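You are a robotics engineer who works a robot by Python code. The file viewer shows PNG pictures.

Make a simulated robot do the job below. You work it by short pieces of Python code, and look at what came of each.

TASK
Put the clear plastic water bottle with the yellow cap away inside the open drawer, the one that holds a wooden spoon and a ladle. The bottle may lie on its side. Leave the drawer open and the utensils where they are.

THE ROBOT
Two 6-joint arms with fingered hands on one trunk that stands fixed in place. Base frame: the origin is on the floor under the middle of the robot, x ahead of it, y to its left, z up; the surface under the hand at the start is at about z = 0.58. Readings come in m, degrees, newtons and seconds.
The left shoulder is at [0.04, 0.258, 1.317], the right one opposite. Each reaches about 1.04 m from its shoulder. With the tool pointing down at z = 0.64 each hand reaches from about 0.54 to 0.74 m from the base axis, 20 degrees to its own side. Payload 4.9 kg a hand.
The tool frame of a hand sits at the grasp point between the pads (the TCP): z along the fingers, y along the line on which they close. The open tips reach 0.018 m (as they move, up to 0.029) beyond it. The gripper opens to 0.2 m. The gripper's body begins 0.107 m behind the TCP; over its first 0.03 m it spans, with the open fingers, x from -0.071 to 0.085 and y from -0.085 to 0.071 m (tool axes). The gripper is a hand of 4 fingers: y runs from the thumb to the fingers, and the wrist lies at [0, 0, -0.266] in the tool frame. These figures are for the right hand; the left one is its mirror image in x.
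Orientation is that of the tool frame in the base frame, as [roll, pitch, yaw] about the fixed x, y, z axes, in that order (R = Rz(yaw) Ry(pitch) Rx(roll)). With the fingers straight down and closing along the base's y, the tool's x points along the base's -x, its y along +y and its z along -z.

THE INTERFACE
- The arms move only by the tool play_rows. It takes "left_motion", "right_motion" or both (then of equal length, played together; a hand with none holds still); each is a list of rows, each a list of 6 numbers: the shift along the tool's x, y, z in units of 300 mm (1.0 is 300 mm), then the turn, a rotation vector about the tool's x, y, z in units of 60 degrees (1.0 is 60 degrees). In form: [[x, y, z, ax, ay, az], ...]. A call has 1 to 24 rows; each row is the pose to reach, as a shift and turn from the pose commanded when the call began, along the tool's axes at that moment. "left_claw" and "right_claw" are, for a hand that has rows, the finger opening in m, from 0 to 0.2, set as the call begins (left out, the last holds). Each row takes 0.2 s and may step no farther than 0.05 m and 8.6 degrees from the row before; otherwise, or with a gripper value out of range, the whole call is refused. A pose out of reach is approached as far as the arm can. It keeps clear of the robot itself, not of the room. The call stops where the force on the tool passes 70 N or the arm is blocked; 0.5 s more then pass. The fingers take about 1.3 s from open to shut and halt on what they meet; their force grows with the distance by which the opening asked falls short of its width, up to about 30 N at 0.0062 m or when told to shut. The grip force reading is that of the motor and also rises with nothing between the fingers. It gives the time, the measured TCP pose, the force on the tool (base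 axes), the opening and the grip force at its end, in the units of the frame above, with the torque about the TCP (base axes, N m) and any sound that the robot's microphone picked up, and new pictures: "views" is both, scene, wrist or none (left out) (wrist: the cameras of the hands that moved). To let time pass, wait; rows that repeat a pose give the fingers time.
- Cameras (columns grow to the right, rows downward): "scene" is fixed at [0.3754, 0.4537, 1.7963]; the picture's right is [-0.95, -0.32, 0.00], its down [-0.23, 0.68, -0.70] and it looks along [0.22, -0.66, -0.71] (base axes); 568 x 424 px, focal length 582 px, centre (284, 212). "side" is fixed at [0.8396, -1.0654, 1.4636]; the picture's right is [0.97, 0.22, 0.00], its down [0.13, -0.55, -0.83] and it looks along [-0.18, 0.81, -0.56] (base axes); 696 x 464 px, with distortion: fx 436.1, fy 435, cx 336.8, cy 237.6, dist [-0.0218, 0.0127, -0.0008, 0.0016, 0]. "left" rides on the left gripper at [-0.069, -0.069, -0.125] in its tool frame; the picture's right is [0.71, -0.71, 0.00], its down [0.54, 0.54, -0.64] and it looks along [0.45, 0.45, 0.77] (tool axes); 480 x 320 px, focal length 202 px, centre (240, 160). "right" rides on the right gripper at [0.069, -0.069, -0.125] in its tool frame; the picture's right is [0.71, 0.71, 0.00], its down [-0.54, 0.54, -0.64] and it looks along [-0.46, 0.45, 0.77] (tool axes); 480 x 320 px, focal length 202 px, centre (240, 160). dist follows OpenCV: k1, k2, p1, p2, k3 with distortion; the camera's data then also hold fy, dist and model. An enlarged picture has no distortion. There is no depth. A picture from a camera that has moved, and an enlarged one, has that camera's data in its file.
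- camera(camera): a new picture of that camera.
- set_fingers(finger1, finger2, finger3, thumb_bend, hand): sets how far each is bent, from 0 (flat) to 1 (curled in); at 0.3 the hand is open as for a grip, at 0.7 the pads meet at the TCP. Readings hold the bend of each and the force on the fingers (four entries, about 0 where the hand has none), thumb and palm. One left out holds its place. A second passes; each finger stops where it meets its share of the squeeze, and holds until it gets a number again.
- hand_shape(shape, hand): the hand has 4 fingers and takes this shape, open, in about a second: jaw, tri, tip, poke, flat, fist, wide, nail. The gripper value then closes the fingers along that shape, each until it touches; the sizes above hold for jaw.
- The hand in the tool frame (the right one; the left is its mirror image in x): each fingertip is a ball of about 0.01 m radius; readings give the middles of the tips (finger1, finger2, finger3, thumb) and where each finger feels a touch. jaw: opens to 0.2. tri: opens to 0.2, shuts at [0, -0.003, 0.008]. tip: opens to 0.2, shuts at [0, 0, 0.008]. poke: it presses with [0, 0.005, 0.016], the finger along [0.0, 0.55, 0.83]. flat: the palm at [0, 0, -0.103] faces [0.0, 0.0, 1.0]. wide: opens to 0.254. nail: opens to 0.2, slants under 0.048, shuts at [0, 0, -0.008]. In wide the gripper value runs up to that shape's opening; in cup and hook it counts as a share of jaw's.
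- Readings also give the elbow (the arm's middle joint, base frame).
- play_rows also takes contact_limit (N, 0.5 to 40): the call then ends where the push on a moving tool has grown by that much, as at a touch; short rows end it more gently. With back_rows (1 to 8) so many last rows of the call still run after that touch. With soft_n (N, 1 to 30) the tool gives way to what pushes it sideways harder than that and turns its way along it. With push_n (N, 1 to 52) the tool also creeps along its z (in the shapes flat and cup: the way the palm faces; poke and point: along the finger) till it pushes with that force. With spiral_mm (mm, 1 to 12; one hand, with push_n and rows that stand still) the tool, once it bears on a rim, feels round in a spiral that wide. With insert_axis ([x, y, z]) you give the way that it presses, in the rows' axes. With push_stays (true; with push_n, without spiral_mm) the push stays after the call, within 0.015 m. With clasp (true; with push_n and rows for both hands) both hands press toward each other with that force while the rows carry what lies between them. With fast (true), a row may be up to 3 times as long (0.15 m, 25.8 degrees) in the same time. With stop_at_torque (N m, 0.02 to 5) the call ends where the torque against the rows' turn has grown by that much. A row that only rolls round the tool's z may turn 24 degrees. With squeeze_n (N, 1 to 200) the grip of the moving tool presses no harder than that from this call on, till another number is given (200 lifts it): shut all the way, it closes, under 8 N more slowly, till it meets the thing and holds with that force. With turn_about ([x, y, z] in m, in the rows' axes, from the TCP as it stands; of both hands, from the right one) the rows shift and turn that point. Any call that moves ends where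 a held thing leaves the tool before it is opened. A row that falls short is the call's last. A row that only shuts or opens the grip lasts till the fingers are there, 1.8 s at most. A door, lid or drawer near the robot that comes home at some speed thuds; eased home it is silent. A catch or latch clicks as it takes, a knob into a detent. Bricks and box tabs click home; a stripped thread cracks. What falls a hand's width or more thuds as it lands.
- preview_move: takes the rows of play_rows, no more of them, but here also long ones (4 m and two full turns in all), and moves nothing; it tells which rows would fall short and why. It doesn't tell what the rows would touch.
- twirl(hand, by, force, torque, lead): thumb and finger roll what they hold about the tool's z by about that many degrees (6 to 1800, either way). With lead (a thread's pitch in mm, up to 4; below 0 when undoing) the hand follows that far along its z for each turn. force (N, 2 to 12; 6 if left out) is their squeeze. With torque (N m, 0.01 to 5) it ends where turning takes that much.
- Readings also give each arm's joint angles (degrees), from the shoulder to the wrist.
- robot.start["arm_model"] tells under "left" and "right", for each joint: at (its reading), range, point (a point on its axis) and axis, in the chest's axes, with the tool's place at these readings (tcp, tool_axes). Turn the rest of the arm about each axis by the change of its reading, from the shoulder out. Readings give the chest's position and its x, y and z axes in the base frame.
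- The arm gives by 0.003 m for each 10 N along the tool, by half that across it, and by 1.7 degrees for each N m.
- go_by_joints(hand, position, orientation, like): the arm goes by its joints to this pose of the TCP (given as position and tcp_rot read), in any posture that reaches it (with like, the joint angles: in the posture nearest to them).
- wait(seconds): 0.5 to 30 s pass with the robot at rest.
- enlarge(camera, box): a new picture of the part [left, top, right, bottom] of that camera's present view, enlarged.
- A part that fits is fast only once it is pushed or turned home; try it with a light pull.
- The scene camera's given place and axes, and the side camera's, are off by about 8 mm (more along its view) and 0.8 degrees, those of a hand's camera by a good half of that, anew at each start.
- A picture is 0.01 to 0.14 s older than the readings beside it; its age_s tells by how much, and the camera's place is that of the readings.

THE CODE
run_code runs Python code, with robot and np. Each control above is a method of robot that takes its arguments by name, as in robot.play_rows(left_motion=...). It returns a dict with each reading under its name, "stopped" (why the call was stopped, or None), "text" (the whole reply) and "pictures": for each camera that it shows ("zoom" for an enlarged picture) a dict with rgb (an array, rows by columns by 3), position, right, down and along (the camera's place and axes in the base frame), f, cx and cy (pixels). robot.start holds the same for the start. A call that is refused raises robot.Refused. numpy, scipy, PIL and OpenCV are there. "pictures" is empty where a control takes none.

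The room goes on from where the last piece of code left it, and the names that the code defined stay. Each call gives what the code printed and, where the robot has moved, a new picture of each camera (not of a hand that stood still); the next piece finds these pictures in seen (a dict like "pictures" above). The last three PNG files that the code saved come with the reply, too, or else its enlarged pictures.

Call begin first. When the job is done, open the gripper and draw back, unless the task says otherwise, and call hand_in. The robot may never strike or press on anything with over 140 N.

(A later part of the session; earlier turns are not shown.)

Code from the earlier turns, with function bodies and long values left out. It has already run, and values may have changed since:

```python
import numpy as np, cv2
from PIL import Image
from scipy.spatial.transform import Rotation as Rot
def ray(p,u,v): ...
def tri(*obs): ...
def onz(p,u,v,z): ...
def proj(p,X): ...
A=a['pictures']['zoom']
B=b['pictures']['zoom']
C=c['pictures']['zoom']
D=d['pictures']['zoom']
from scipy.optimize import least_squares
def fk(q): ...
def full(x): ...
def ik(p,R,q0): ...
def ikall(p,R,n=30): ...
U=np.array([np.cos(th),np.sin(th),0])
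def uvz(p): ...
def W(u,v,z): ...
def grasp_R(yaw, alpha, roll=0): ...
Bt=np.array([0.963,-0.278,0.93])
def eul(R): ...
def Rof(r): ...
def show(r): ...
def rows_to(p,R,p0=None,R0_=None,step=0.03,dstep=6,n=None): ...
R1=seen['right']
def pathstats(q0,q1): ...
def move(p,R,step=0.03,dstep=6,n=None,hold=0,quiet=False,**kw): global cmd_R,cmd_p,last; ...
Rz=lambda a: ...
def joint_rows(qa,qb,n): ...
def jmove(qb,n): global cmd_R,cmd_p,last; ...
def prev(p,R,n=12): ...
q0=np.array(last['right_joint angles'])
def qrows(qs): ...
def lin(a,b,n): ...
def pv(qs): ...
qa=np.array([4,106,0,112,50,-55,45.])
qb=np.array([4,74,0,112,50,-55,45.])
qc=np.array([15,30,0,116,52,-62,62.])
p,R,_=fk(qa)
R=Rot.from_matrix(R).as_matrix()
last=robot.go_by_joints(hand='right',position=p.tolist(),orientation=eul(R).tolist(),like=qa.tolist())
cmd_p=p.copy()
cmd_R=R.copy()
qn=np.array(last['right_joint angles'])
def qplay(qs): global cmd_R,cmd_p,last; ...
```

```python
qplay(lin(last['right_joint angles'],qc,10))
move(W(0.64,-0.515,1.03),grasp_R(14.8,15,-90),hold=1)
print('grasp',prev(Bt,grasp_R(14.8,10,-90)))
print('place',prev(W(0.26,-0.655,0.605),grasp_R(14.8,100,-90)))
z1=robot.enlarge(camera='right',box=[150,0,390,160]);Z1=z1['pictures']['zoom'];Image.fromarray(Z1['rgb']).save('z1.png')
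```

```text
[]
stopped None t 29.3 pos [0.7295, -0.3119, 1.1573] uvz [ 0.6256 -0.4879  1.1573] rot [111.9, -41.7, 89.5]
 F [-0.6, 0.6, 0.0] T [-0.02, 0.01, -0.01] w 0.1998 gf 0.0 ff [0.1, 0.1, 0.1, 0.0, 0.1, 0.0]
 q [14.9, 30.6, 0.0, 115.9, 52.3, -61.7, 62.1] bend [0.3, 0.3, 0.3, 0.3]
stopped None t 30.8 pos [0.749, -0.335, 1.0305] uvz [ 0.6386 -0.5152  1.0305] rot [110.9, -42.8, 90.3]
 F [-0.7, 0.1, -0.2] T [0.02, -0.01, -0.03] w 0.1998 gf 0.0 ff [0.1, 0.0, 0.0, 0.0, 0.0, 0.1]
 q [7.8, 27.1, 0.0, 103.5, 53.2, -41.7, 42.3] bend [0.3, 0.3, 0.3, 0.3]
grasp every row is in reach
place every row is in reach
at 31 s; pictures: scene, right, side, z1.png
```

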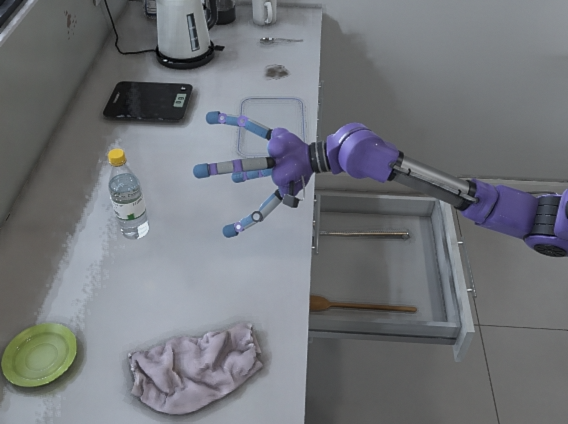

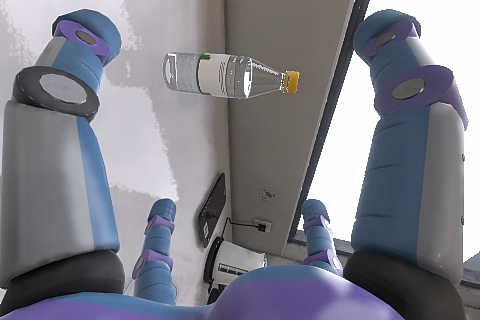

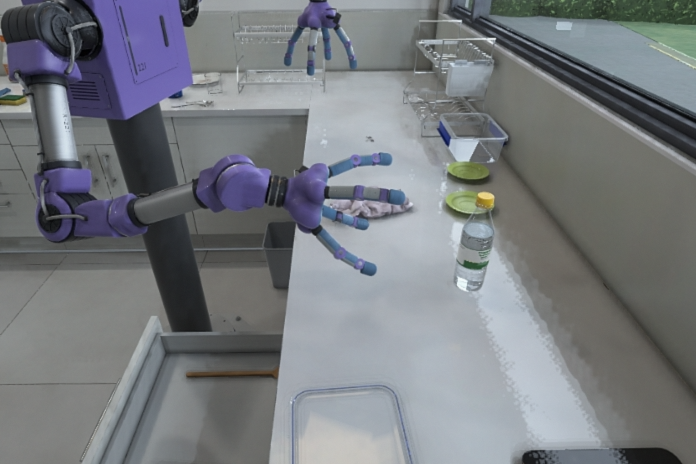

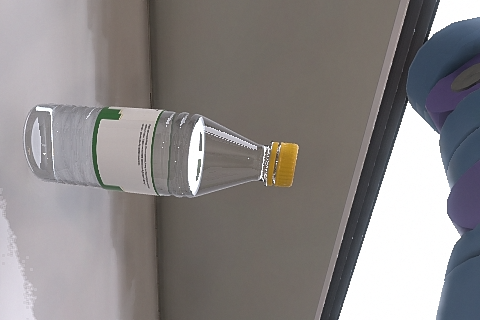

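```python
def yellow(p):
    hsv=cv2.cvtColor(p['rgb'],cv2.COLOR_RGB2HSV)
    m=((hsv[...,0]>15)&(hsv[...,0]<32)&(hsv[...,1]>130)&(hsv[...,2]>70)).astype(np.uint8)
    m=cv2.morphologyEx(m,cv2.MORPH_CLOSE,np.ones((5,5),np.uint8))
    n,lab,st,cen=cv2.connectedComponentsWithStats(m)
    if n<2: return None
    k=1+np.argmax(st[1:,4]);return cen[k]+0.5,st[k]
obs=[(Z1,*yellow(Z1)[0])];print(yellow(Z1))
def zoom_at(cam,X,hw=60,hh=40):
    p=robot.camera(camera=cam)['pictures'][cam];u,v=proj(p,X);H,Wd=p['rgb'].shape[:2]
    u=int(np.clip(u,hw,Wd-hw));v=int(np.clip(v,hh,H-hh))
    return robot.enlarge(camera=cam,box=[u-hw,v-hh,u+hw,v+hh])['pictures']['zoom']
cap=np.array([0.962,-0.28,1.053])
move(W(0.70,-0.63,1.03),grasp_R(14.8,15,-90),hold=2,right_claw=0.16)
Z2=zoom_at('right',cap-[0,0,0.1],120,80);print(yellow(Z2));Image.fromarray(Z2['rgb']).save('z2.png')
move(W(0.74,-0.515,0.98),grasp_R(14.8,12,-90),hold=2)
Z3=zoom_at('right',cap-[0,0,0.1],150,100);print(yellow(Z3));Image.fromarray(Z3['rgb']).save('z3.png')
print(last['right_fingertips'])
z=robot.enlarge(camera='side',box=[300,150,540,310]);Z4=z['pictures']['zoom'];Image.fromarray(Z4['rgb']).save('z4.png')
```

```text
(array([282.14347826, 164.5821256 ]), array([ 268,  143,   29,   43, 1035], dtype=int32))
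stopped None t 32.4 pos [0.836, -0.4272, 1.0301] uvz [ 0.6991 -0.6266  1.0301] rot [111.1, -43.0, 90.0]
 F [0.7, -0.7, -0.5] T [0.01, 0.02, 0.01] w 0.1569 gf 0.0 ff [0.0, 0.0, 0.0, 0.1, 0.1, 0.0]
 q [23.3, 29.4, 0.0, 79.4, 73.5, -41.1, 20.2] bend [0.38, 0.38, 0.38, 0.39]
(array([427.54347826,   4.83229814]), array([408,   0,  39,  11, 322], dtype=int32))
stopped None t 34.0 pos [0.8476, -0.3072, 0.9813] uvz [ 0.741  -0.5135  0.9813] rot [106.7, -43.6, 92.9]
 F [-0.1, -0.6, 0.0] T [0.01, 0.0, -0.04] w 0.1568 gf 0.1 ff [0.0, 0.0, 0.0, 0.1, 0.1, 0.1]
 q [21.2, 13.9, 0.0, 79.5, 58.9, -33.4, 16.2] bend [0.38, 0.38, 0.38, 0.39]
(array([382.15627864, 186.11228231]), array([ 364,  162,   35,   45, 1091], dtype=int32))
[[0.0898, 0.0, 0.0075], [-0.0005, 0.09, 0.0082], [-0.0902, 0.0002, 0.0088], [0.0007, -0.091, 0.0075]]
at 34 s; pictures: scene, right, side, z2.png, z3.png, z4.png
```

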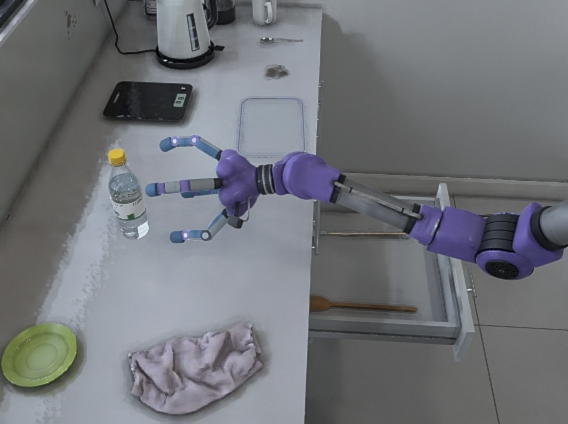

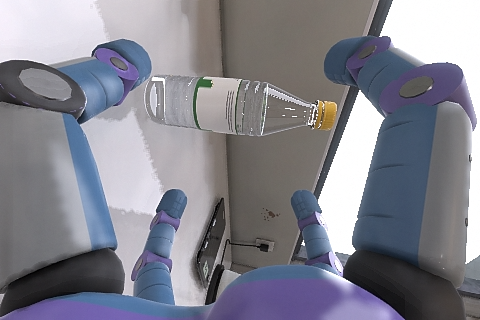

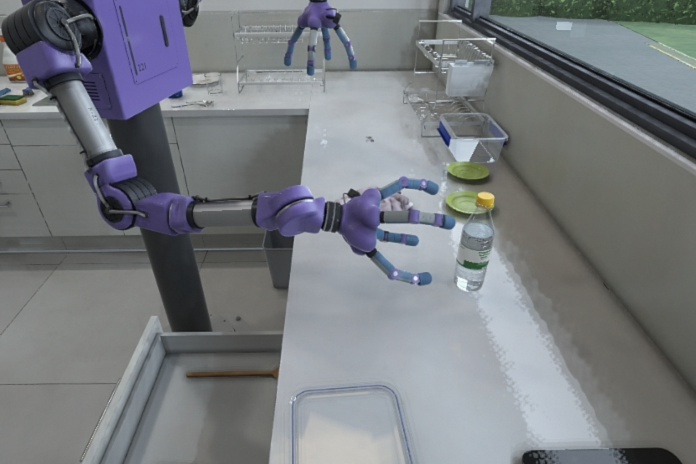

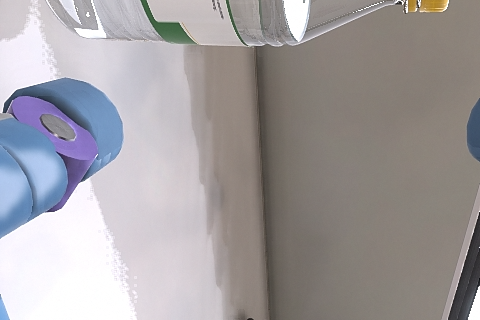

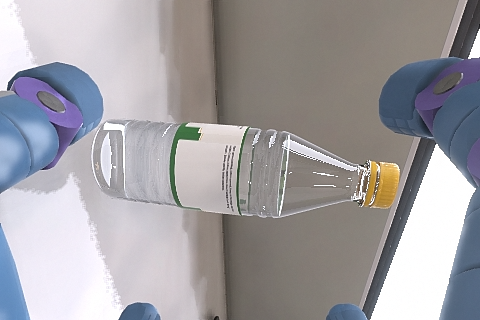

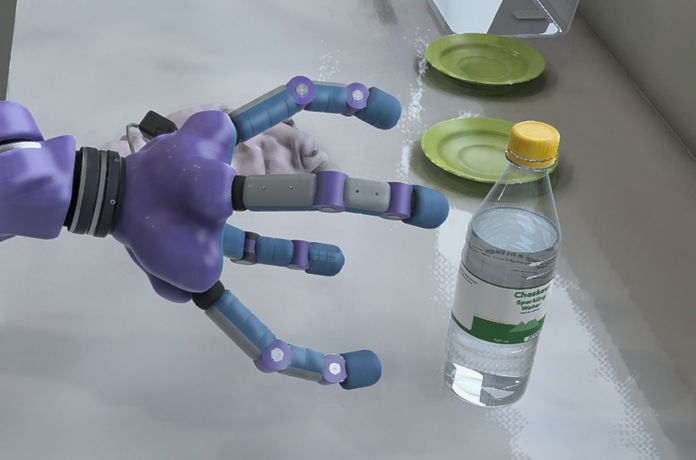

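```python
def tips(r): return np.array(r['right_position'])+np.array(r['right_fingertips'])@Rof(r).T
T=tips(last);print([uvz(t) for t in T])
print('side proj',[proj(Z4,t).round(0) for t in T])
z=robot.enlarge(camera='scene',box=[80,120,260,255]);Z5=z['pictures']['zoom'];Image.fromarray(Z5['rgb']).save('z5.png')
print('scene proj',[proj(Z5,t).round(0) for t in T])
print(yellow(R1),yellow(Z4),yellow(Z5))
o=[(Z1,*yellow(Z1)[0]),(Z3,*yellow(Z3)[0]),(R1,*yellow(R1)[0])]
X,e=tri(*o);print('cap hand only',X,uvz(X),e)
X,e=tri(*o,(Z4,*yellow(Z4)[0]),(Z5,*yellow(Z5)[0]));print('cap all',X,uvz(X),e)
# silhouette tangents at the label, hand camera
def bearing(p,u,v):
    o,d=ray(p,u,v);return o[:2],np.arctan2(d[1],d[0])
def fit_cyl(obs):
    def f(x):
        r=[]
        for p,u,v in obs:
            o,a=bearing(p,u,v);n=np.array([-np.sin(a),np.cos(a)]);r.append(abs((x[:2]-o)@n)-x[2])
        return r
    s=least_squares(f,[0.962,-0.28,0.032]);return s.x.round(4),np.round(s.fun,4)
print(fit_cyl([(Z1,135,107),(Z1,135,193),(Z3,220,124),(Z3,215,213),(Z2,220,45)]))
```

```text
[array([ 0.7618, -0.4499,  1.0417]), array([ 0.762 , -0.5774,  1.0417]), array([ 0.7362, -0.5776,  0.9174]), array([ 0.7353, -0.4488,  0.9171])]
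side proj [array([380., 111.]), array([423., 205.]), array([361., 358.]), array([327., 253.])]
scene proj [array([261., 209.]), array([302.,  76.]), array([362., 216.]), array([330., 352.])]
(array([290.37912088,  42.9010989 ]), array([284,  34,  14,  19, 182], dtype=int32)) (array([532.04741712, 150.73207402]), array([ 508,  128,   50,   39, 1297], dtype=int32)) (array([117.38948546, 117.77919463]), array([  91,   92,   53,   52, 2235], dtype=int32))
cap hand only [ 0.946  -0.2914  1.0575] [ 0.8402 -0.5234  1.0575] [0.0004, 0.0018, 0.0022]
cap all [ 0.9601 -0.2892  1.0543] [ 0.8544 -0.5249  1.0543] [0.0041, 0.0076, 0.0039, 0.0086, 0.0146]
(array([ 0.9539, -0.2915,  0.0333]), array([-0.0004,  0.0004,  0.0004, -0.0002, -0.0002]))
at 34 s; pictures: z5.png
```

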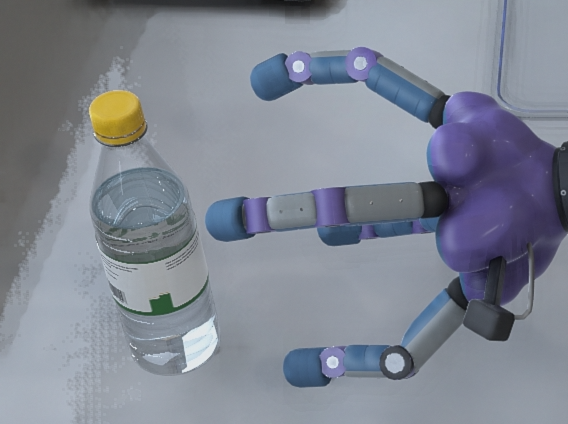

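```python
def calib(p,pts,uv):
    def mk(x):
        Rm=Rot.from_rotvec(x[:3]).as_matrix();q=dict(p)
        for k in('right','down','along'): q[k]=Rm@p[k]
        q['position']=p['position']+x[3:];return q
    def f(x):
        q=mk(x);return np.r_[np.concatenate([proj(q,P)-np.array(u) for P,u in zip(pts,uv)])/2.5,x[:3]/0.012,x[3:]/0.008]
    s=least_squares(f,np.zeros(6));print(s.x.round(4),s.fun.round(1));return s.x
def fix(p,x):
    Rm=Rot.from_rotvec(x[:3]).as_matrix();q=dict(p)
    for k in('right','down','along'): q[k]=Rm@p[k]
    q['position']=p['position']+x[3:];return q
xs=calib(Z5,T,[(223,219),(268,78),(335,229),(301,368)])
xd=calib(Z4,T,[(385,110),(431,207),(366,369),(331,260)])
Z5c,Z4c=fix(Z5,xs),fix(Z4,xd)
X,e=tri((Z4c,*yellow(Z4)[0]),(Z5c,*yellow(Z5)[0]));print('cap fixed',X,uvz(X),e)
X,e=tri(*o,(Z4c,*yellow(Z4)[0]),(Z5c,*yellow(Z5)[0]));print('cap all',X,uvz(X),e)
X,e=tri((fix(A,xs),268,352),(fix(B,xd),304,393));print('base',X,uvz(X),e)
X,e=tri((fix(A,xs),199,82),(fix(B,xd),370,60));print('top',X,uvz(X),e)
Cc,Dc=fix(C,xs),fix(D,xd)
for nm,a_,b_ in (('spoon end',(326,288),(341,222)),('panel',(423,333),(266,69)),('corner',(408,314),(273,120)),('neck',(160,279),(566,218))):
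    X,e=tri((Cc,*a_),(Dc,*b_));print(nm,uvz(X),e)
print('ladle',uvz(onz(Cc,310,147,0.575)),uvz(onz(Cc,140,141,0.58)),'corner',uvz(onz(Cc,353,108,0.565)))
```

```text
[-0.0044 -0.0006 -0.0106 -0.0032 -0.0142 -0.012 ] [ 1.6  0.1  0.5  2.4 -1.1 -1.1 -1.  -1.6 -0.4 -0.1 -0.9 -0.4 -1.8 -1.5]
[ 0.0035  0.0039 -0.0003 -0.0021  0.0116 -0.0076] [ 0.1  1.5 -0.4  0.7  0.3 -1.8  0.1 -0.6  0.3  0.3 -0.  -0.3  1.5 -1. ]
cap fixed [ 0.9491 -0.2919  1.0528] [ 0.843  -0.5247  1.0528] [0.0019, 0.0019]
cap all [ 0.9483 -0.2916  1.056 ] [ 0.8424 -0.5242  1.056 ] [0.0016, 0.0032, 0.0017, 0.0041, 0.0021]
base [ 0.9499 -0.2881  0.8523] [ 0.8448 -0.5212  0.8523] [0.0007, 0.0007]
top [ 0.9484 -0.29    1.0658] [ 0.8429 -0.5226  1.0658] [0.0008, 0.0008]
spoon end [ 0.192  -0.5314  0.59  ] [0.0025, 0.0025]
panel [ 0.1065 -0.4133  0.6746] [0.0021, 0.0021]
corner [ 0.1157 -0.4551  0.6486] [0.0062, 0.0062]
neck [ 0.4035 -0.5344  0.5897] [0.0009, 0.0009]
ladle [ 0.1832 -0.7918  0.575 ] [ 0.4309 -0.7851  0.58  ] corner [ 0.1079 -0.8854  0.565 ]
at 34 s; pictures: none, as the robot has not moved
```

```python
bx=W(0.844,-0.524,0)
def height_on_axis(p,u,v):
    o,d=ray(p,u,v);t=((bx[:2]-o[:2])@d[:2])/(d[:2]@d[:2]);return round(o[2]+t*d[2],4)
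print('shoulder',height_on_axis(Z3,284,132),height_on_axis(Z3,279,217),'label',height_on_axis(Z3,250,127),height_on_axis(Z3,182,123),'base',height_on_axis(Z3,104,122))
Rg=grasp_R(14.8,6,-90)
print(ik(W(0.842,-0.524,0.94),Rg,last['right_joint angles']))
move(W(0.78,-0.524,0.948),Rg,step=0.01,hold=2,right_claw=0.15)
print([uvz(t) for t in tips(last)])
z=robot.enlarge(camera='side',box=[360,180,540,310]);Image.fromarray(z['pictures']['zoom']['rgb']).save('z4.png')
z=robot.enlarge(camera='scene',box=[80,130,240,260]);Image.fromarray(z['pictures']['zoom']['rgb']).save('z5.png')
```

```text
shoulder 0.9858 0.9895 label 0.9611 0.9092 base 0.8443
(array([ 41.19740063,   8.38008943,   0.        ,  39.72109022,
       108.48426177, -24.66010924, -47.4018893 ]), np.float64(2.6742878352535494e-12))
stopped None t 35.9 pos [0.8872, -0.3071, 0.9471] uvz [ 0.7793 -0.5235  0.9471] rot [98.3, -44.6, 99.0]
 F [-0.7, -1.2, 0.4] T [-0.01, 0.0, -0.01] w 0.1473 gf 0.0 ff [0.0, 0.0, 0.0, 0.0, 0.0, 0.0]
 q [27.3, 11.5, 0.0, 62.3, 89.5, -24.2, -23.1] bend [0.4, 0.4, 0.4, 0.41]
[array([ 0.7943, -0.4647,  1.0056]), array([ 0.7942, -0.5835,  1.0058]), array([ 0.7823, -0.583 ,  0.8868]), array([ 0.7814, -0.4632,  0.8869])]
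at 36 s; pictures: scene, right, side, z4.png, z5.png
```

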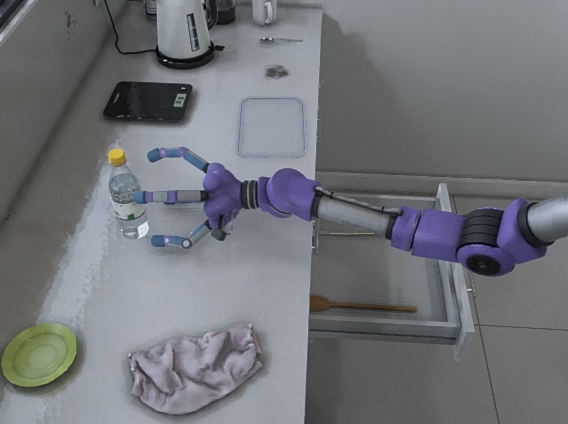

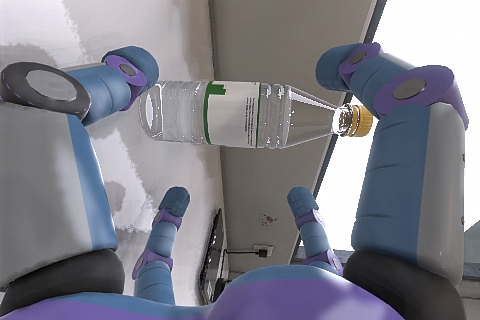

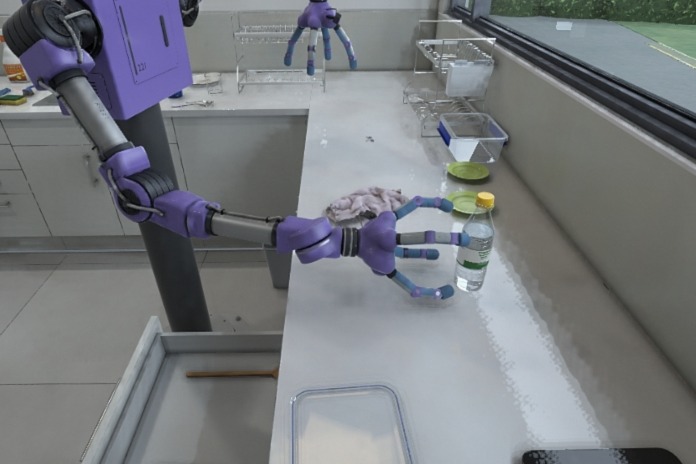

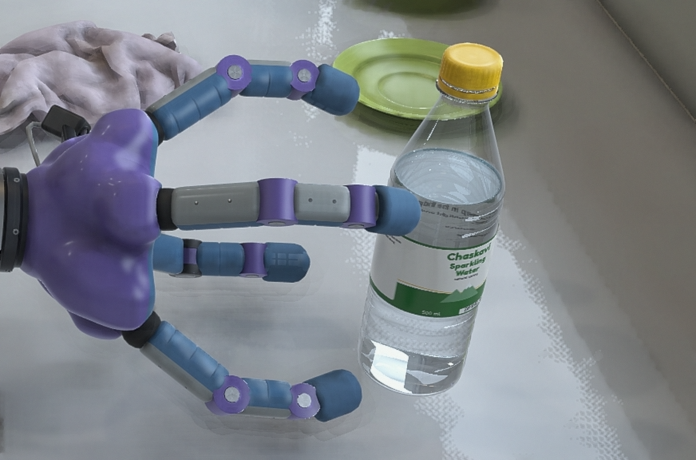

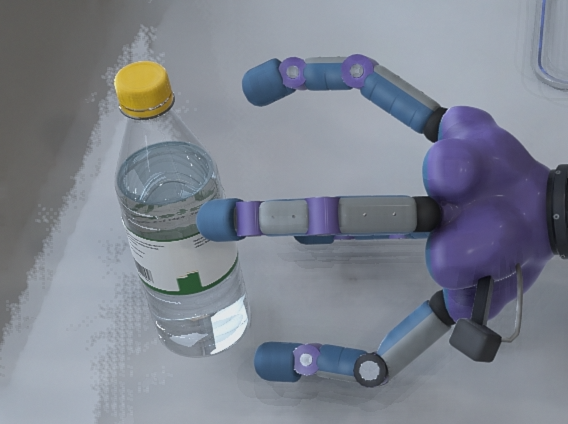

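```python
Z6=zoom_at('right',bx+[0,0,0.94],120,80);Image.fromarray(Z6['rgb']).save('z1.png')
R6=seen['right']
print(fit_cyl([(Z1,135,107),(Z1,135,193),(Z3,220,124),(Z3,215,213),(Z2,220,45),(R6,235,82),(R6,235,147)]))
move(W(0.843,-0.524,0.945),Rg,step=0.008,hold=1,contact_limit=4)
print([uvz(t) for t in tips(last)])
z=robot.enlarge(camera='side',box=[380,180,560,310]);Image.fromarray(z['pictures']['zoom']['rgb']).save('z4.png')
z=robot.enlarge(camera='scene',box=[70,130,230,260]);Image.fromarray(z['pictures']['zoom']['rgb']).save('z5.png')
```

```text
(array([ 0.954 , -0.2915,  0.0333]), array([-0.0003,  0.0004,  0.0005, -0.0001, -0.0002, -0.0002, -0.0001]))
stopped None t 38.9 pos [0.9502, -0.2906, 0.9448] uvz [ 0.8444 -0.5237  0.9448] rot [98.2, -44.6, 99.1]
 F [0.4, 0.1, 0.4] T [0.02, 0.01, 0.04] w 0.1473 gf 0.1 ff [0.0, 0.0, 0.0, 0.0, 0.0, 0.0]
 q [40.9, 8.3, 0.0, 40.7, 107.1, -24.4, -46.0] bend [0.4, 0.4, 0.4, 0.41]
[array([ 0.8593, -0.4649,  1.0033]), array([ 0.8593, -0.5837,  1.0035]), array([ 0.8475, -0.5832,  0.8845]), array([ 0.8466, -0.4633,  0.8845])]
at 39 s; pictures: scene, right, side, z1.png, z4.png, z5.png
```

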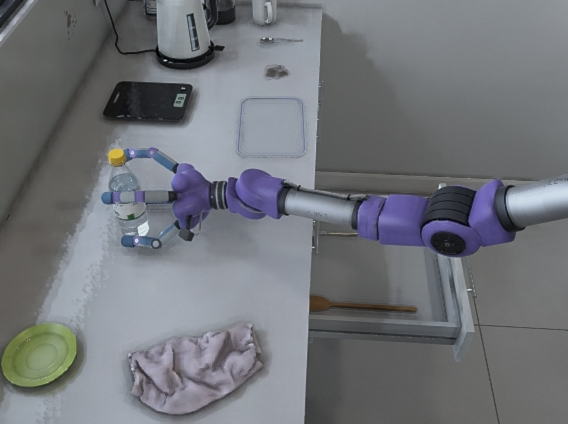

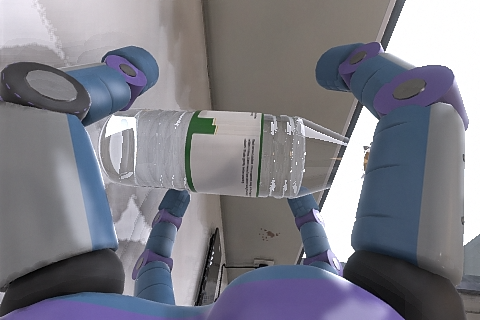

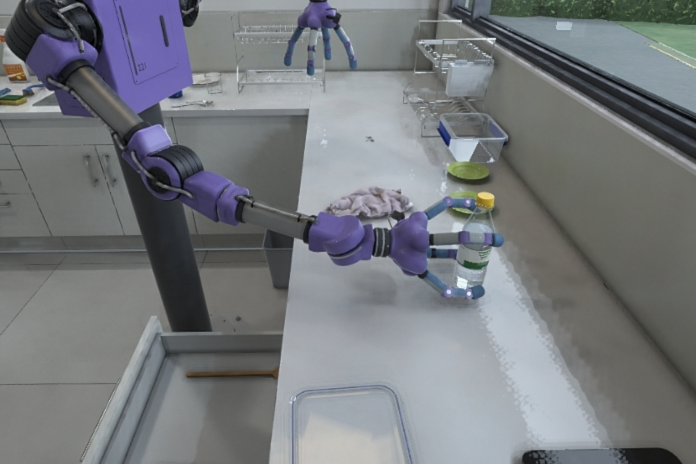

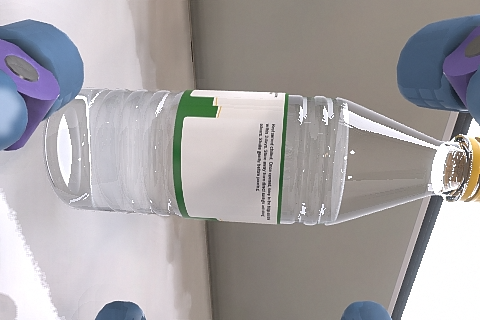

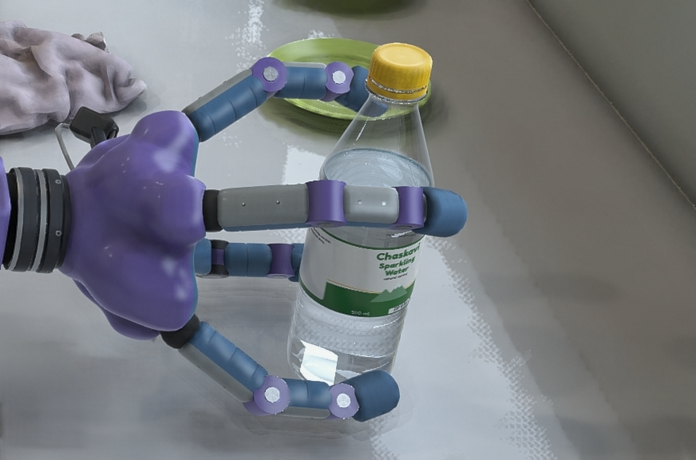

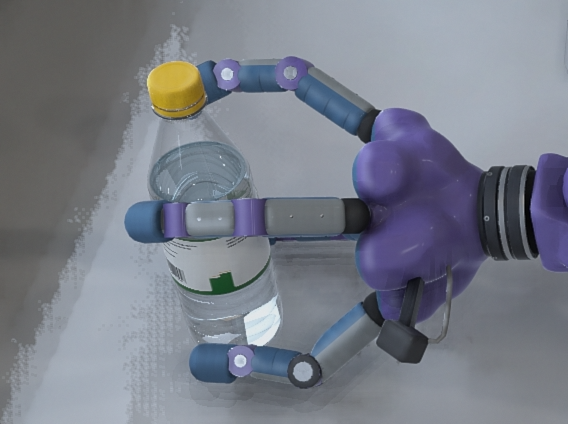

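```python
R7=seen['right']
cyl,e=fit_cyl([(Z1,135,107),(Z1,135,193),(Z3,220,124),(Z3,215,213),(Z2,220,45),(R6,235,82),(R6,235,147),(R7,228,111),(R7,225,194)]);print(uvz(cyl),e)
move(W(0.844,-0.5245,0.945),Rg,hold=2,right_claw=0.13)
move(W(0.844,-0.5245,0.932),Rg,step=0.005,hold=1,contact_limit=4)
last=robot.play_rows(right_motion=[[0]*6]*4,right_claw=0.0,squeeze_n=20);show(last)
print([uvz(t) for t in tips(last)]);print(last['right_fingertips'])
z=robot.enlarge(camera='side',box=[380,180,560,310]);Image.fromarray(z['pictures']['zoom']['rgb']).save('z4.png')
z=robot.enlarge(camera='scene',box=[70,130,230,260]);Image.fromarray(z['pictures']['zoom']['rgb']).save('z5.png')
```

```text
[ 0.8469 -0.5253  0.0332] [-0.0003  0.0003  0.0006 -0.0004  0.     -0.0001 -0.0004 -0.0002  0.0004]
stopped None t 39.9 pos [0.9501, -0.2916, 0.9455] uvz [ 0.8441 -0.5246  0.9455] rot [98.2, -44.6, 98.9]
 F [-0.7, -0.7, 0.4] T [0.03, 0.01, -0.01] w 0.1269 gf 0.1 ff [0.1, 0.1, 0.0, 0.0, 0.1, 0.1]
 q [41.3, 8.3, 0.0, 40.2, 107.4, -24.5, -46.4] bend [0.45, 0.45, 0.45, 0.44]
stopped None t 40.8 pos [0.9498, -0.2895, 0.9308] uvz [ 0.8443 -0.5225  0.9308] rot [98.3, -44.7, 99.0]
 F [0.2, -0.3, 0.0] T [0.0, -0.01, 0.0] w 0.1301 gf 0.0 ff [0.1, 0.0, 0.1, 0.0, 0.0, 0.0]
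 q [42.4, 8.0, 0.0, 36.3, 114.3, -25.2, -53.7] bend [0.44, 0.44, 0.44, 0.44]
stopped None t 43.7 pos [0.9509, -0.2905, 0.9305] uvz [ 0.8451 -0.5238  0.9305] rot [98.4, -44.7, 98.8]
 F [-1.1, -0.6, 0.2] T [-0.04, 0.05, 0.0] w 0.0825 gf 20.1 ff [8.5, 7.8, 19.9, 0.0, 18.6, 0.0]
 q [42.5, 8.1, 0.0, 36.2, 113.9, -25.2, -53.3] bend [0.58, 0.58, 0.55, 0.53]
  right_touch [[0.0354, 0.0005, 0.0022], [0.0008, 0.0361, 0.0015], [-0.0441, -0.0016, 0.0061], [-0.0037, -0.0444, 0.0073]]
[array([ 0.853 , -0.4928,  0.957 ]), array([ 0.8529, -0.5537,  0.9573]), array([ 0.8479, -0.5604,  0.8978]), array([ 0.8468, -0.4888,  0.8954])]
[[0.0411, -0.0027, 0.005], [-0.0017, 0.0406, 0.005], [-0.0487, 0.0031, 0.0062], [0.0002, -0.0493, 0.0052]]
at 44 s; pictures: scene, right, side, z4.png, z5.png
```

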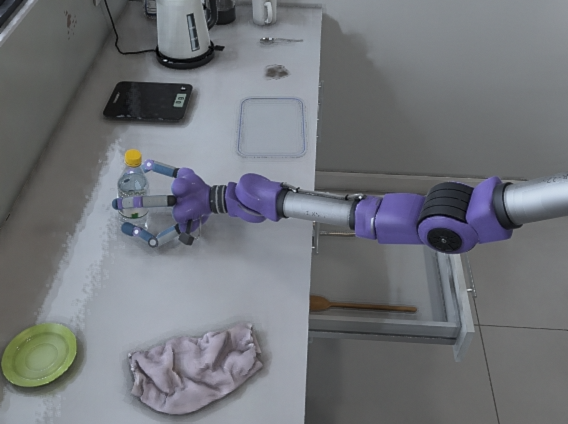

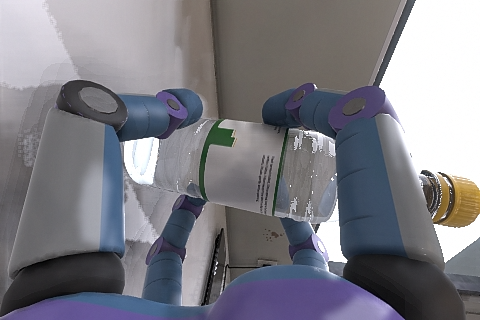

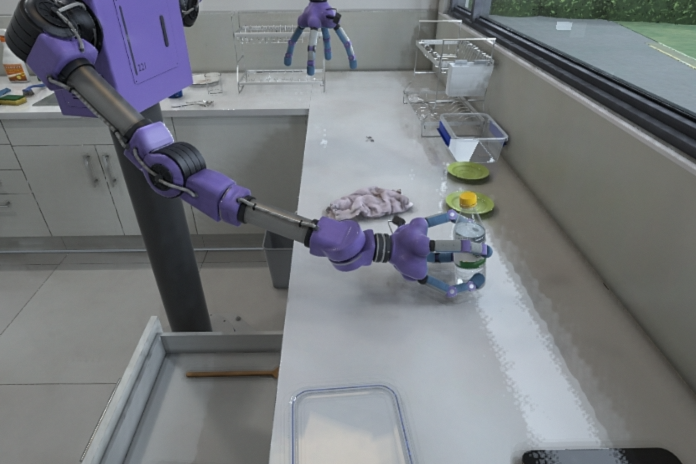

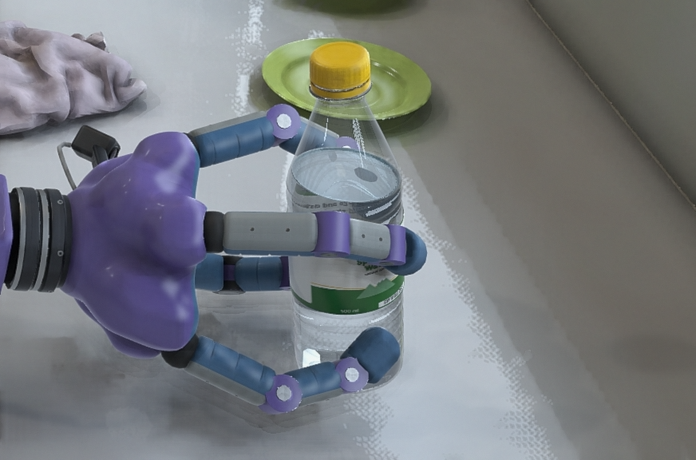

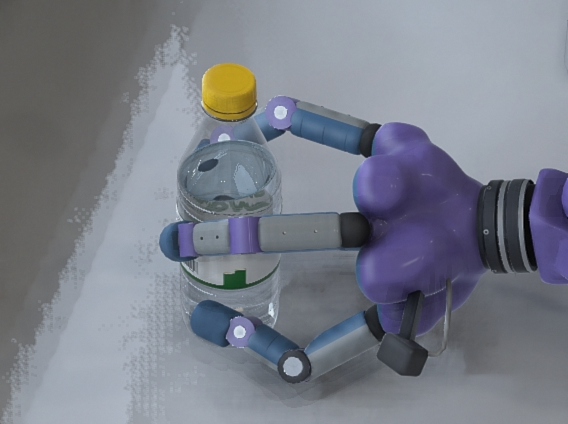

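```python
y0=yellow(seen['right']);print(y0)
move(cmd_p+[0,0,0.04],cmd_R,step=0.008,hold=3)
print(last['right_fingertips'])
w=robot.wait(seconds=1.5);show(w)
p=robot.camera(camera='right')['pictures']['right'];print(yellow(p))
z=robot.enlarge(camera='side',box=[380,160,560,300]);Z4=z['pictures']['zoom'];Image.fromarray(Z4['rgb']).save('z4.png')
z=robot.enlarge(camera='scene',box=[60,120,220,250]);Z5=z['pictures']['zoom'];Image.fromarray(Z5['rgb']).save('z5.png')
```

```text
(array([459.3287172 , 204.47303207]), array([ 434,  181,   46,   43, 1372], dtype=int32))
stopped None t 46.0 pos [0.9495, -0.2912, 0.9723] uvz [ 0.8436 -0.5241  0.9723] rot [98.2, -44.6, 99.0]
 F [0.1, -0.1, -4.2] T [0.05, -0.03, -0.02] w 0.0821 gf 20.4 ff [8.5, 8.2, 21.8, 0.0, 21.4, 0.0]
 q [40.0, 8.6, 0.0, 46.3, 95.2, -24.1, -33.1] bend [0.59, 0.59, 0.55, 0.53]
  right_touch [[0.0351, 0.0019, 0.0025], [0.0006, 0.0358, 0.0013], [-0.0454, -0.0025, 0.006], [-0.0033, -0.0446, 0.007]]
[[0.0402, -0.002, 0.006], [-0.0026, 0.0402, 0.005], [-0.0483, 0.0024, 0.0067], [0.0, -0.0502, 0.0063]]
stopped None t 47.5 pos [0.9495, -0.2912, 0.9724] uvz [ 0.8436 -0.5241  0.9724] rot [98.2, -44.6, 99.0]
 F [0.8, -0.6, -4.6] T [0.05, -0.01, -0.04] w 0.082 gf 20.4 ff [8.1, 7.9, 21.9, 0.0, 21.3, 0.1]
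 q [40.0, 8.6, 0.0, 46.3, 95.2, -24.1, -33.1] bend [0.58, 0.59, 0.55, 0.53]
  right_touch [[0.0348, 0.0015, 0.0022], [0.0012, 0.0348, 0.002], [-0.0455, -0.0028, 0.0063], [-0.0037, -0.0447, 0.0067]]
(array([454.21085271, 205.90387597]), array([ 432,  182,   43,   43, 1290], dtype=int32))
at 48 s; pictures: scene, right, side, z4.png, z5.png
```

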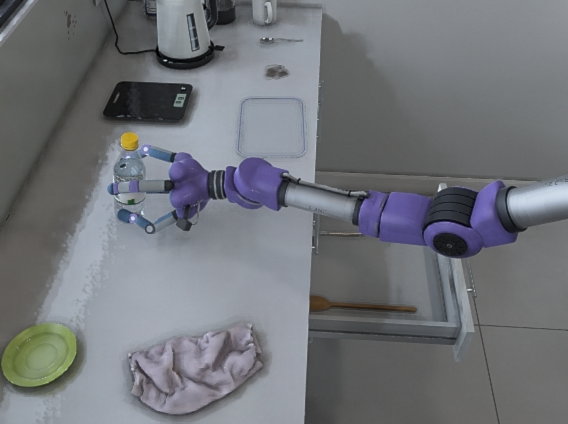

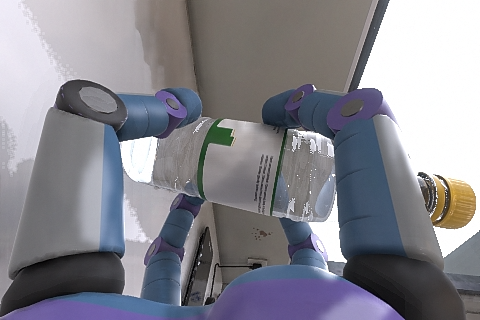

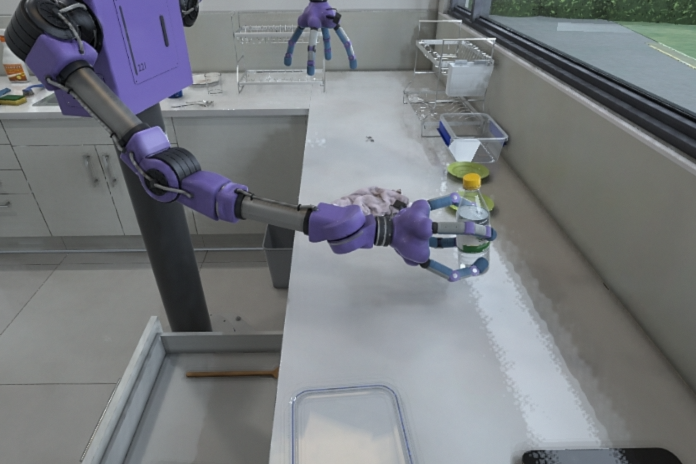

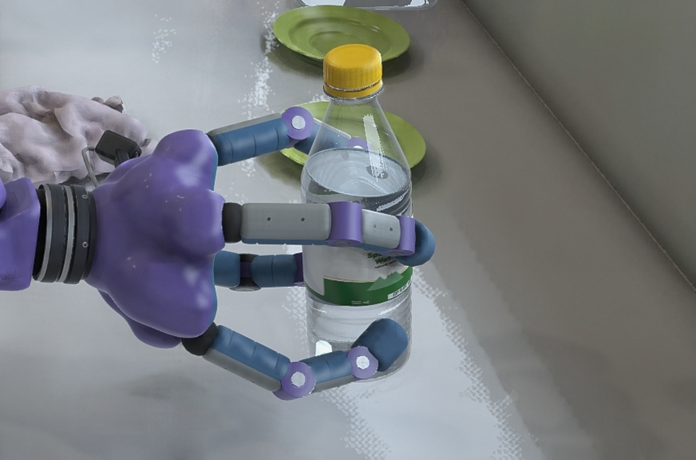

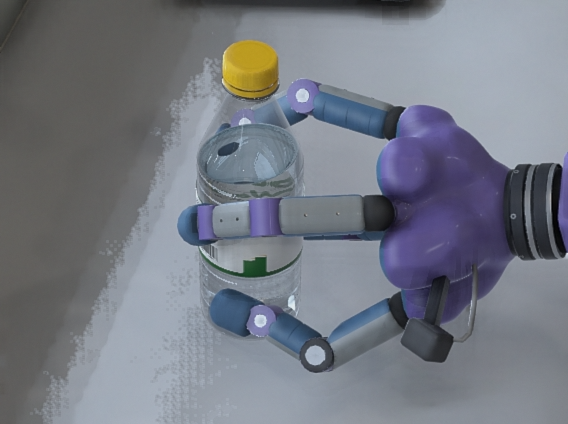

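```python
Z4c,Z5c=fix(Z4,xd),fix(Z5,xs)
capX,e=tri((Z4c,353,57),(Z5c,250,55));print('cap top',uvz(capX),e)
baseX,e=tri((Z4c,359,345),(Z5c,251,305));print('base',uvz(baseX),e)
n1=np.cross(ray(Z4c,353,57)[1],ray(Z4c,359,315)[1]);n2=np.cross(ray(Z5c,250,55)[1],ray(Z5c,250.5,260)[1])
ax=np.cross(n1,n2);ax/=np.linalg.norm(ax)*np.sign(ax[2]);print('axis by planes',uvz(ax))
ax2=(capX-baseX);print(np.linalg.norm(ax2));ax2/=np.linalg.norm(ax2);print('axis by pts',uvz(ax2),np.degrees(np.arcsin(ax2@U)))
Rn=Rof(last);pn=np.array(last['right_position'])
print('hand cam cap',tri((p,*yellow(p)[0]),(Z4c,*yellow(Z4)[0]),(Z5c,*yellow(Z5)[0])))
cap_t=Rn.T@(capX-pn);base_t=Rn.T@(baseX-pn);print(cap_t,base_t)
```

```text
cap top [ 0.809  -0.5244  1.1054] [0.0011, 0.0011]
base [ 0.8475 -0.5223  0.9008] [0.0001, 0.0001]
axis by planes [-0.1866  0.0089  0.9824]
0.20820581163838814
axis by pts [-0.185  -0.0102  0.9827] -10.66229385410951
hand cam cap (array([ 0.9152, -0.2986,  1.0983]), [0.0035, 0.0025, 0.002])
[ 0.09070685  0.09157519 -0.04797979] [-0.04867271 -0.05135881  0.01112069]
at 48 s; pictures: none, as the robot has not moved
```

```python
ways=[(W(0.70,-0.54,1.03),17),(W(0.52,-0.60,1.03),35),(W(0.36,-0.65,0.95),70),(W(0.26,-0.66,0.82),100),(W(0.25,-0.66,0.74),106.7),(W(0.25,-0.66,0.60),106.7)]
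q=np.array(last['right_joint angles']);pa,aa=cmd_p.copy(),6
for pb,ab in ways:
    for s in (0.5,1):
        P=pa+(pb-pa)*s;R=grasp_R(14.8,aa+(ab-aa)*s,-90);q,e=ik(P,R,q);pts=fk(q)[2]
        print(q.round(0),round(e,4),'elbow',pts[3].round(2),'wrist',uvz(pts[5]).round(2),'cap',uvz(P+R@cap_t).round(2),'base',uvz(P+R@base_t).round(2))
    pa,aa=pb,ab
rows=[];pa,aa=cmd_p.copy(),6
for pb,ab in ways:
    for s in (1/3,2/3,1):
        rows.append(rows_to(pa+(pb-pa)*s,grasp_R(14.8,aa+(ab-aa)*s,-90),n=1)[0])
    pa,aa=pb,ab
print(robot.preview_move(right_motion=rows)['text'])
```

```text
[ 28.  14.   0.  73.  62. -34.  13.] 0.0 elbow [ 0.24 -0.35  1.01] wrist [ 0.51 -0.53  1.05] cap [ 0.75 -0.53  1.14] base [ 0.77 -0.53  0.93]
[ 19.  22.   0.  91.  56. -46.  35.] 0.0 elbow [ 0.18 -0.4   1.  ] wrist [ 0.45 -0.54  1.11] cap [ 0.69 -0.54  1.17] base [ 0.69 -0.54  0.96]
[ 10.  39.   0. 103.  63. -54.  51.] 0.0 elbow [ 0.12 -0.49  1.04] wrist [ 0.37 -0.57  1.15] cap [ 0.62 -0.57  1.17] base [ 0.59 -0.57  0.96]
[ -5.  68.   0. 111.  74. -44.  63.] 0.0 elbow [ 0.06 -0.6   1.18] wrist [ 0.3  -0.6   1.18] cap [ 0.55 -0.6   1.16] base [ 0.49 -0.6   0.97]
[-16.  90.   0. 109.  91. -45.  65.] 0.0116 elbow [ 0.07 -0.63  1.31] wrist [ 0.29 -0.62  1.2 ] cap [ 0.51 -0.63  1.11] base [ 0.39 -0.62  0.94]
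[-16.  90.   0. 105. 103. -66.  64.] 0.017 elbow [ 0.07 -0.63  1.31] wrist [ 0.29 -0.65  1.2 ] cap [ 0.46 -0.65  1.04] base [ 0.3  -0.65  0.92]
[-10.  73.   0. 103. 100. -95.  71.] 0.0 elbow [ 0.05 -0.61  1.2 ] wrist [ 0.29 -0.66  1.15] cap [ 0.43 -0.66  0.94] base [ 0.24 -0.65  0.87]
[  -2.   54.    0.   94.   96. -126.   78.] 0.0 elbow [ 0.07 -0.56  1.09] wrist [ 0.31 -0.66  1.08] cap [ 0.4  -0.66  0.84] base [ 0.19 -0.66  0.82]
[   1.   46.    0.   89.   89. -129.   75.] 0.0 elbow [ 0.08 -0.53  1.06] wrist [ 0.32 -0.66  1.04] cap [ 0.39 -0.66  0.8 ] base [ 0.18 -0.66  0.79]
[   4.   40.    0.   82.   82. -130.   72.] 0.0 elbow [ 0.09 -0.5   1.03] wrist [ 0.33 -0.66  0.99] cap [ 0.39 -0.66  0.75] base [ 0.18 -0.66  0.75]
[   6.   34.    0.   72.   67. -118.   60.] 0.0 elbow [ 0.11 -0.47  1.01] wrist [ 0.33 -0.66  0.92] cap [ 0.39 -0.66  0.68] base [ 0.18 -0.66  0.68]
[  11.   29.    0.   58.   55. -105.   49.] 0.0 elbow [ 0.13 -0.44  1.  ] wrist [ 0.33 -0.66  0.85] cap [ 0.39 -0.66  0.61] base [ 0.18 -0.66  0.61]
right hand would fall short: row 7, 8, 9, 10, 11 (row 7: the arm can't take that pose from this posture; short by 0.023 m and 4.0 degrees; another posture of the arm reaches the last pose)
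right fingertips at the last pose, as now bent (base frame): [[0.426, -0.539, 0.587], [0.441, -0.597, 0.588], [0.387, -0.618, 0.604], [0.367, -0.549, 0.603]]
at 48 s; pictures: scene, side
```

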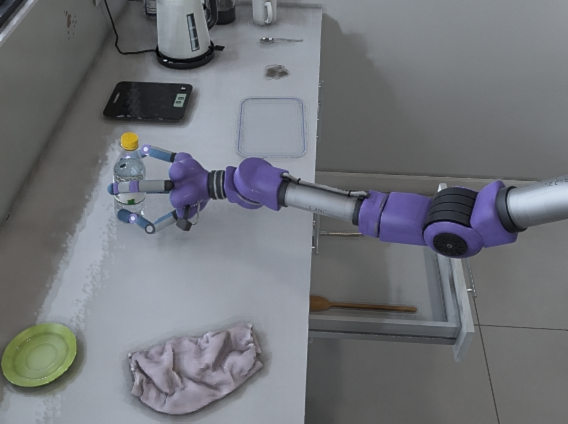

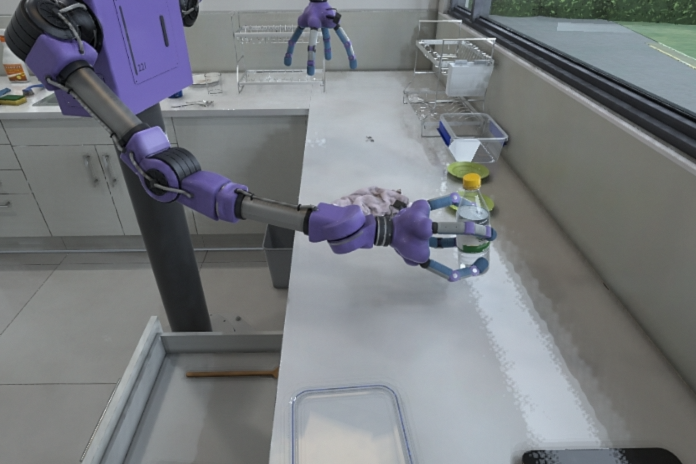

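```python
ways=[(W(0.70,-0.52,1.03),17),(W(0.55,-0.49,1.02),40),(W(0.39,-0.50,0.95),70),(W(0.28,-0.55,0.83),96),(W(0.25,-0.66,0.745),106.7),(W(0.25,-0.66,0.60),106.7)]
def dcounter(X):
    w=uvz(X);return np.hypot(max(0.445-w[0],0),max(w[2]-0.855,0))
q=np.array(last['right_joint angles']);pa,aa=cmd_p.copy(),6
for pb,ab in ways:
    for s in (0.5,1):
        P=pa+(pb-pa)*s;R=grasp_R(14.8,aa+(ab-aa)*s,-90);q,e=ik(P,R,q);pts=fk(q)[2]
        cl=min(dcounter(P+R@(base_t+(cap_t-base_t)*t))-0.033 for t in np.linspace(0,1,8))
        print(q.round(0),round(e,4),'wrist',uvz(pts[5]).round(2),'bottle clear',round(cl,3),'wrist clear',round(dcounter(pts[5])-0.06,3))
    pa,aa=pb,ab
rows=[];pa,aa=cmd_p.copy(),6
for pb,ab in ways:
    for s in (1/3,2/3,1):
        rows.append(rows_to(pa+(pb-pa)*s,grasp_R(14.8,aa+(ab-aa)*s,-90),n=1)[0])
    pa,aa=pb,ab
print(robot.preview_move(right_motion=rows)['text'])
```

```text
[ 27.  13.   0.  74.  60. -34.  14.] 0.0 wrist [ 0.51 -0.52  1.05] bottle clear 0.042 wrist clear 0.139
[ 18.  20.   0.  93.  53. -47.  37.] 0.0 wrist [ 0.45 -0.52  1.11] bottle clear 0.071 wrist clear 0.193
[ 12.  27.   0. 107.  54. -65.  56.] 0.0 wrist [ 0.39 -0.5   1.15] bottle clear 0.07 wrist clear 0.242
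[  7.  36.   0. 117.  62. -82.  71.] 0.0 wrist [ 0.35 -0.49  1.19] bottle clear 0.071 wrist clear 0.29
[  3.  47.   0. 122.  75. -94.  83.] 0.0 wrist [ 0.32 -0.5   1.2 ] bottle clear 0.052 wrist clear 0.31
[  -2.   56.    0.  124.   88. -104.   91.] 0.0 wrist [ 0.3 -0.5  1.2] bottle clear 0.085 wrist clear 0.314
[  -5.   53.    0.  118.   93. -117.   91.] 0.0 wrist [ 0.3  -0.52  1.15] bottle clear 0.053 wrist clear 0.271
[  -5.   47.    0.  110.   95. -131.   93.] 0.0 wrist [ 0.31 -0.55  1.09] bottle clear 0.0 wrist clear 0.216
[  -2.   44.    0.   97.   91. -132.   83.] 0.0 wrist [ 0.32 -0.6   1.05] bottle clear 0.011 wrist clear 0.171
[   4.   41.    0.   83.   83. -131.   72.] 0.0 wrist [ 0.33 -0.66  1.  ] bottle clear 0.025 wrist clear 0.127
[   6.   34.    0.   72.   68. -119.   60.] 0.0 wrist [ 0.33 -0.66  0.93] bottle clear 0.025 wrist clear 0.079
[  11.   29.    0.   58.   55. -105.   49.] 0.0 wrist [ 0.33 -0.66  0.85] bottle clear 0.025 wrist clear 0.058
every row is in reach
right fingertips at the last pose, as now bent (base frame): [[0.426, -0.539, 0.587], [0.441, -0.597, 0.588], [0.387, -0.618, 0.604], [0.367, -0.549, 0.603]]
at 48 s; pictures: scene, side
```

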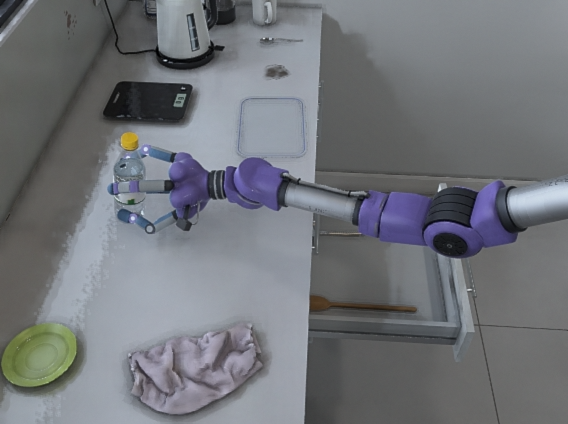

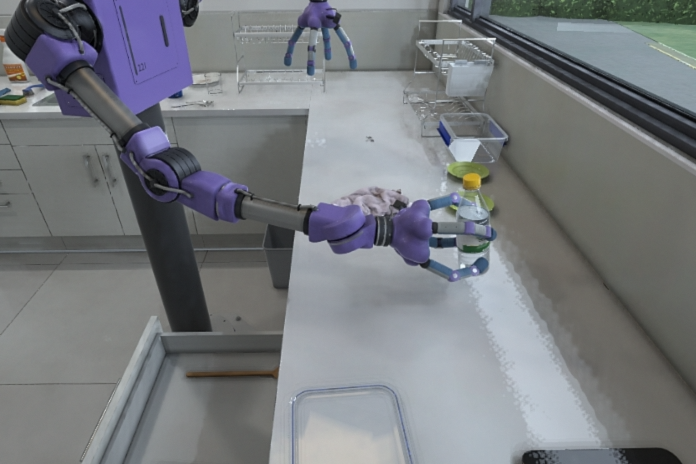

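```python
for pb,ab in ways[:3]:
    r=move(pb,grasp_R(14.8,ab,-90),step=0.015,dstep=2.5,hold=1)
    print(yellow(robot.camera(camera='right')['pictures']['right']))
    if r['stopped'] or abs(r['right_grip_width']-0.082)>0.006: break
```

```text
stopped None t 50.4 pos [0.8098, -0.3242, 1.0315] uvz [ 0.7001 -0.5203  1.0315] rot [113.4, -42.8, 88.3]
 F [-0.2, 0.1, -3.9] T [-0.01, -0.02, -0.01] w 0.0821 gf 20.2 ff [8.3, 8.0, 21.9, 0.0, 21.3, 0.1]
 q [18.3, 19.9, 0.0, 93.0, 52.8, -47.0, 37.7] bend [0.59, 0.58, 0.55, 0.53]
  right_touch [[0.0354, 0.0016, 0.0016], [0.0011, 0.035, 0.0022], [-0.045, -0.0029, 0.0058], [-0.0032, -0.0446, 0.0067]]
(array([454.80936455, 207.56856187]), array([ 432,  187,   44,   39, 1196], dtype=int32))
stopped None t 53.3 pos [0.6578, -0.3329, 1.0208] uvz [ 0.5509 -0.4899  1.0208] rot [139.7, -32.8, 72.1]
 F [-0.2, 0.1, -3.5] T [-0.02, -0.06, 0.01] w 0.0823 gf 20.0 ff [8.3, 8.0, 22.5, 0.0, 21.6, 0.0]
 q [7.4, 35.2, 0.0, 117.4, 61.7, -81.6, 71.1] bend [0.58, 0.58, 0.55, 0.53]
  right_touch [[0.0353, 0.002, 0.0017], [0.0027, 0.0355, 0.0017], [-0.0453, -0.0022, 0.0058], [-0.0044, -0.0454, 0.0065]]
(array([454.39483066, 208.47682709]), array([ 432,  187,   44,   39, 1122], dtype=int32))
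stopped None t 56.4 pos [0.5044, -0.3863, 0.9517] uvz [ 0.389  -0.5023  0.9517] rot [165.4, -13.8, 61.4]
 F [0.2, 0.8, -3.6] T [0.0, -0.02, 0.01] w 0.0824 gf 19.7 ff [7.8, 7.3, 22.9, 0.0, 21.7, 0.0]
 q [-2.9, 57.3, 0.0, 123.9, 87.8, -103.4, 91.3] bend [0.58, 0.58, 0.55, 0.53]
  right_touch [[0.0355, 0.0022, 0.0016], [0.0017, 0.036, 0.0026], [-0.0452, -0.0023, 0.0056], [-0.0038, -0.0443, 0.0058]]
(array([453.29988789, 203.12556054]), array([ 426,  175,   50,   55, 1784], dtype=int32))
at 56 s; pictures: scene, right, side
```

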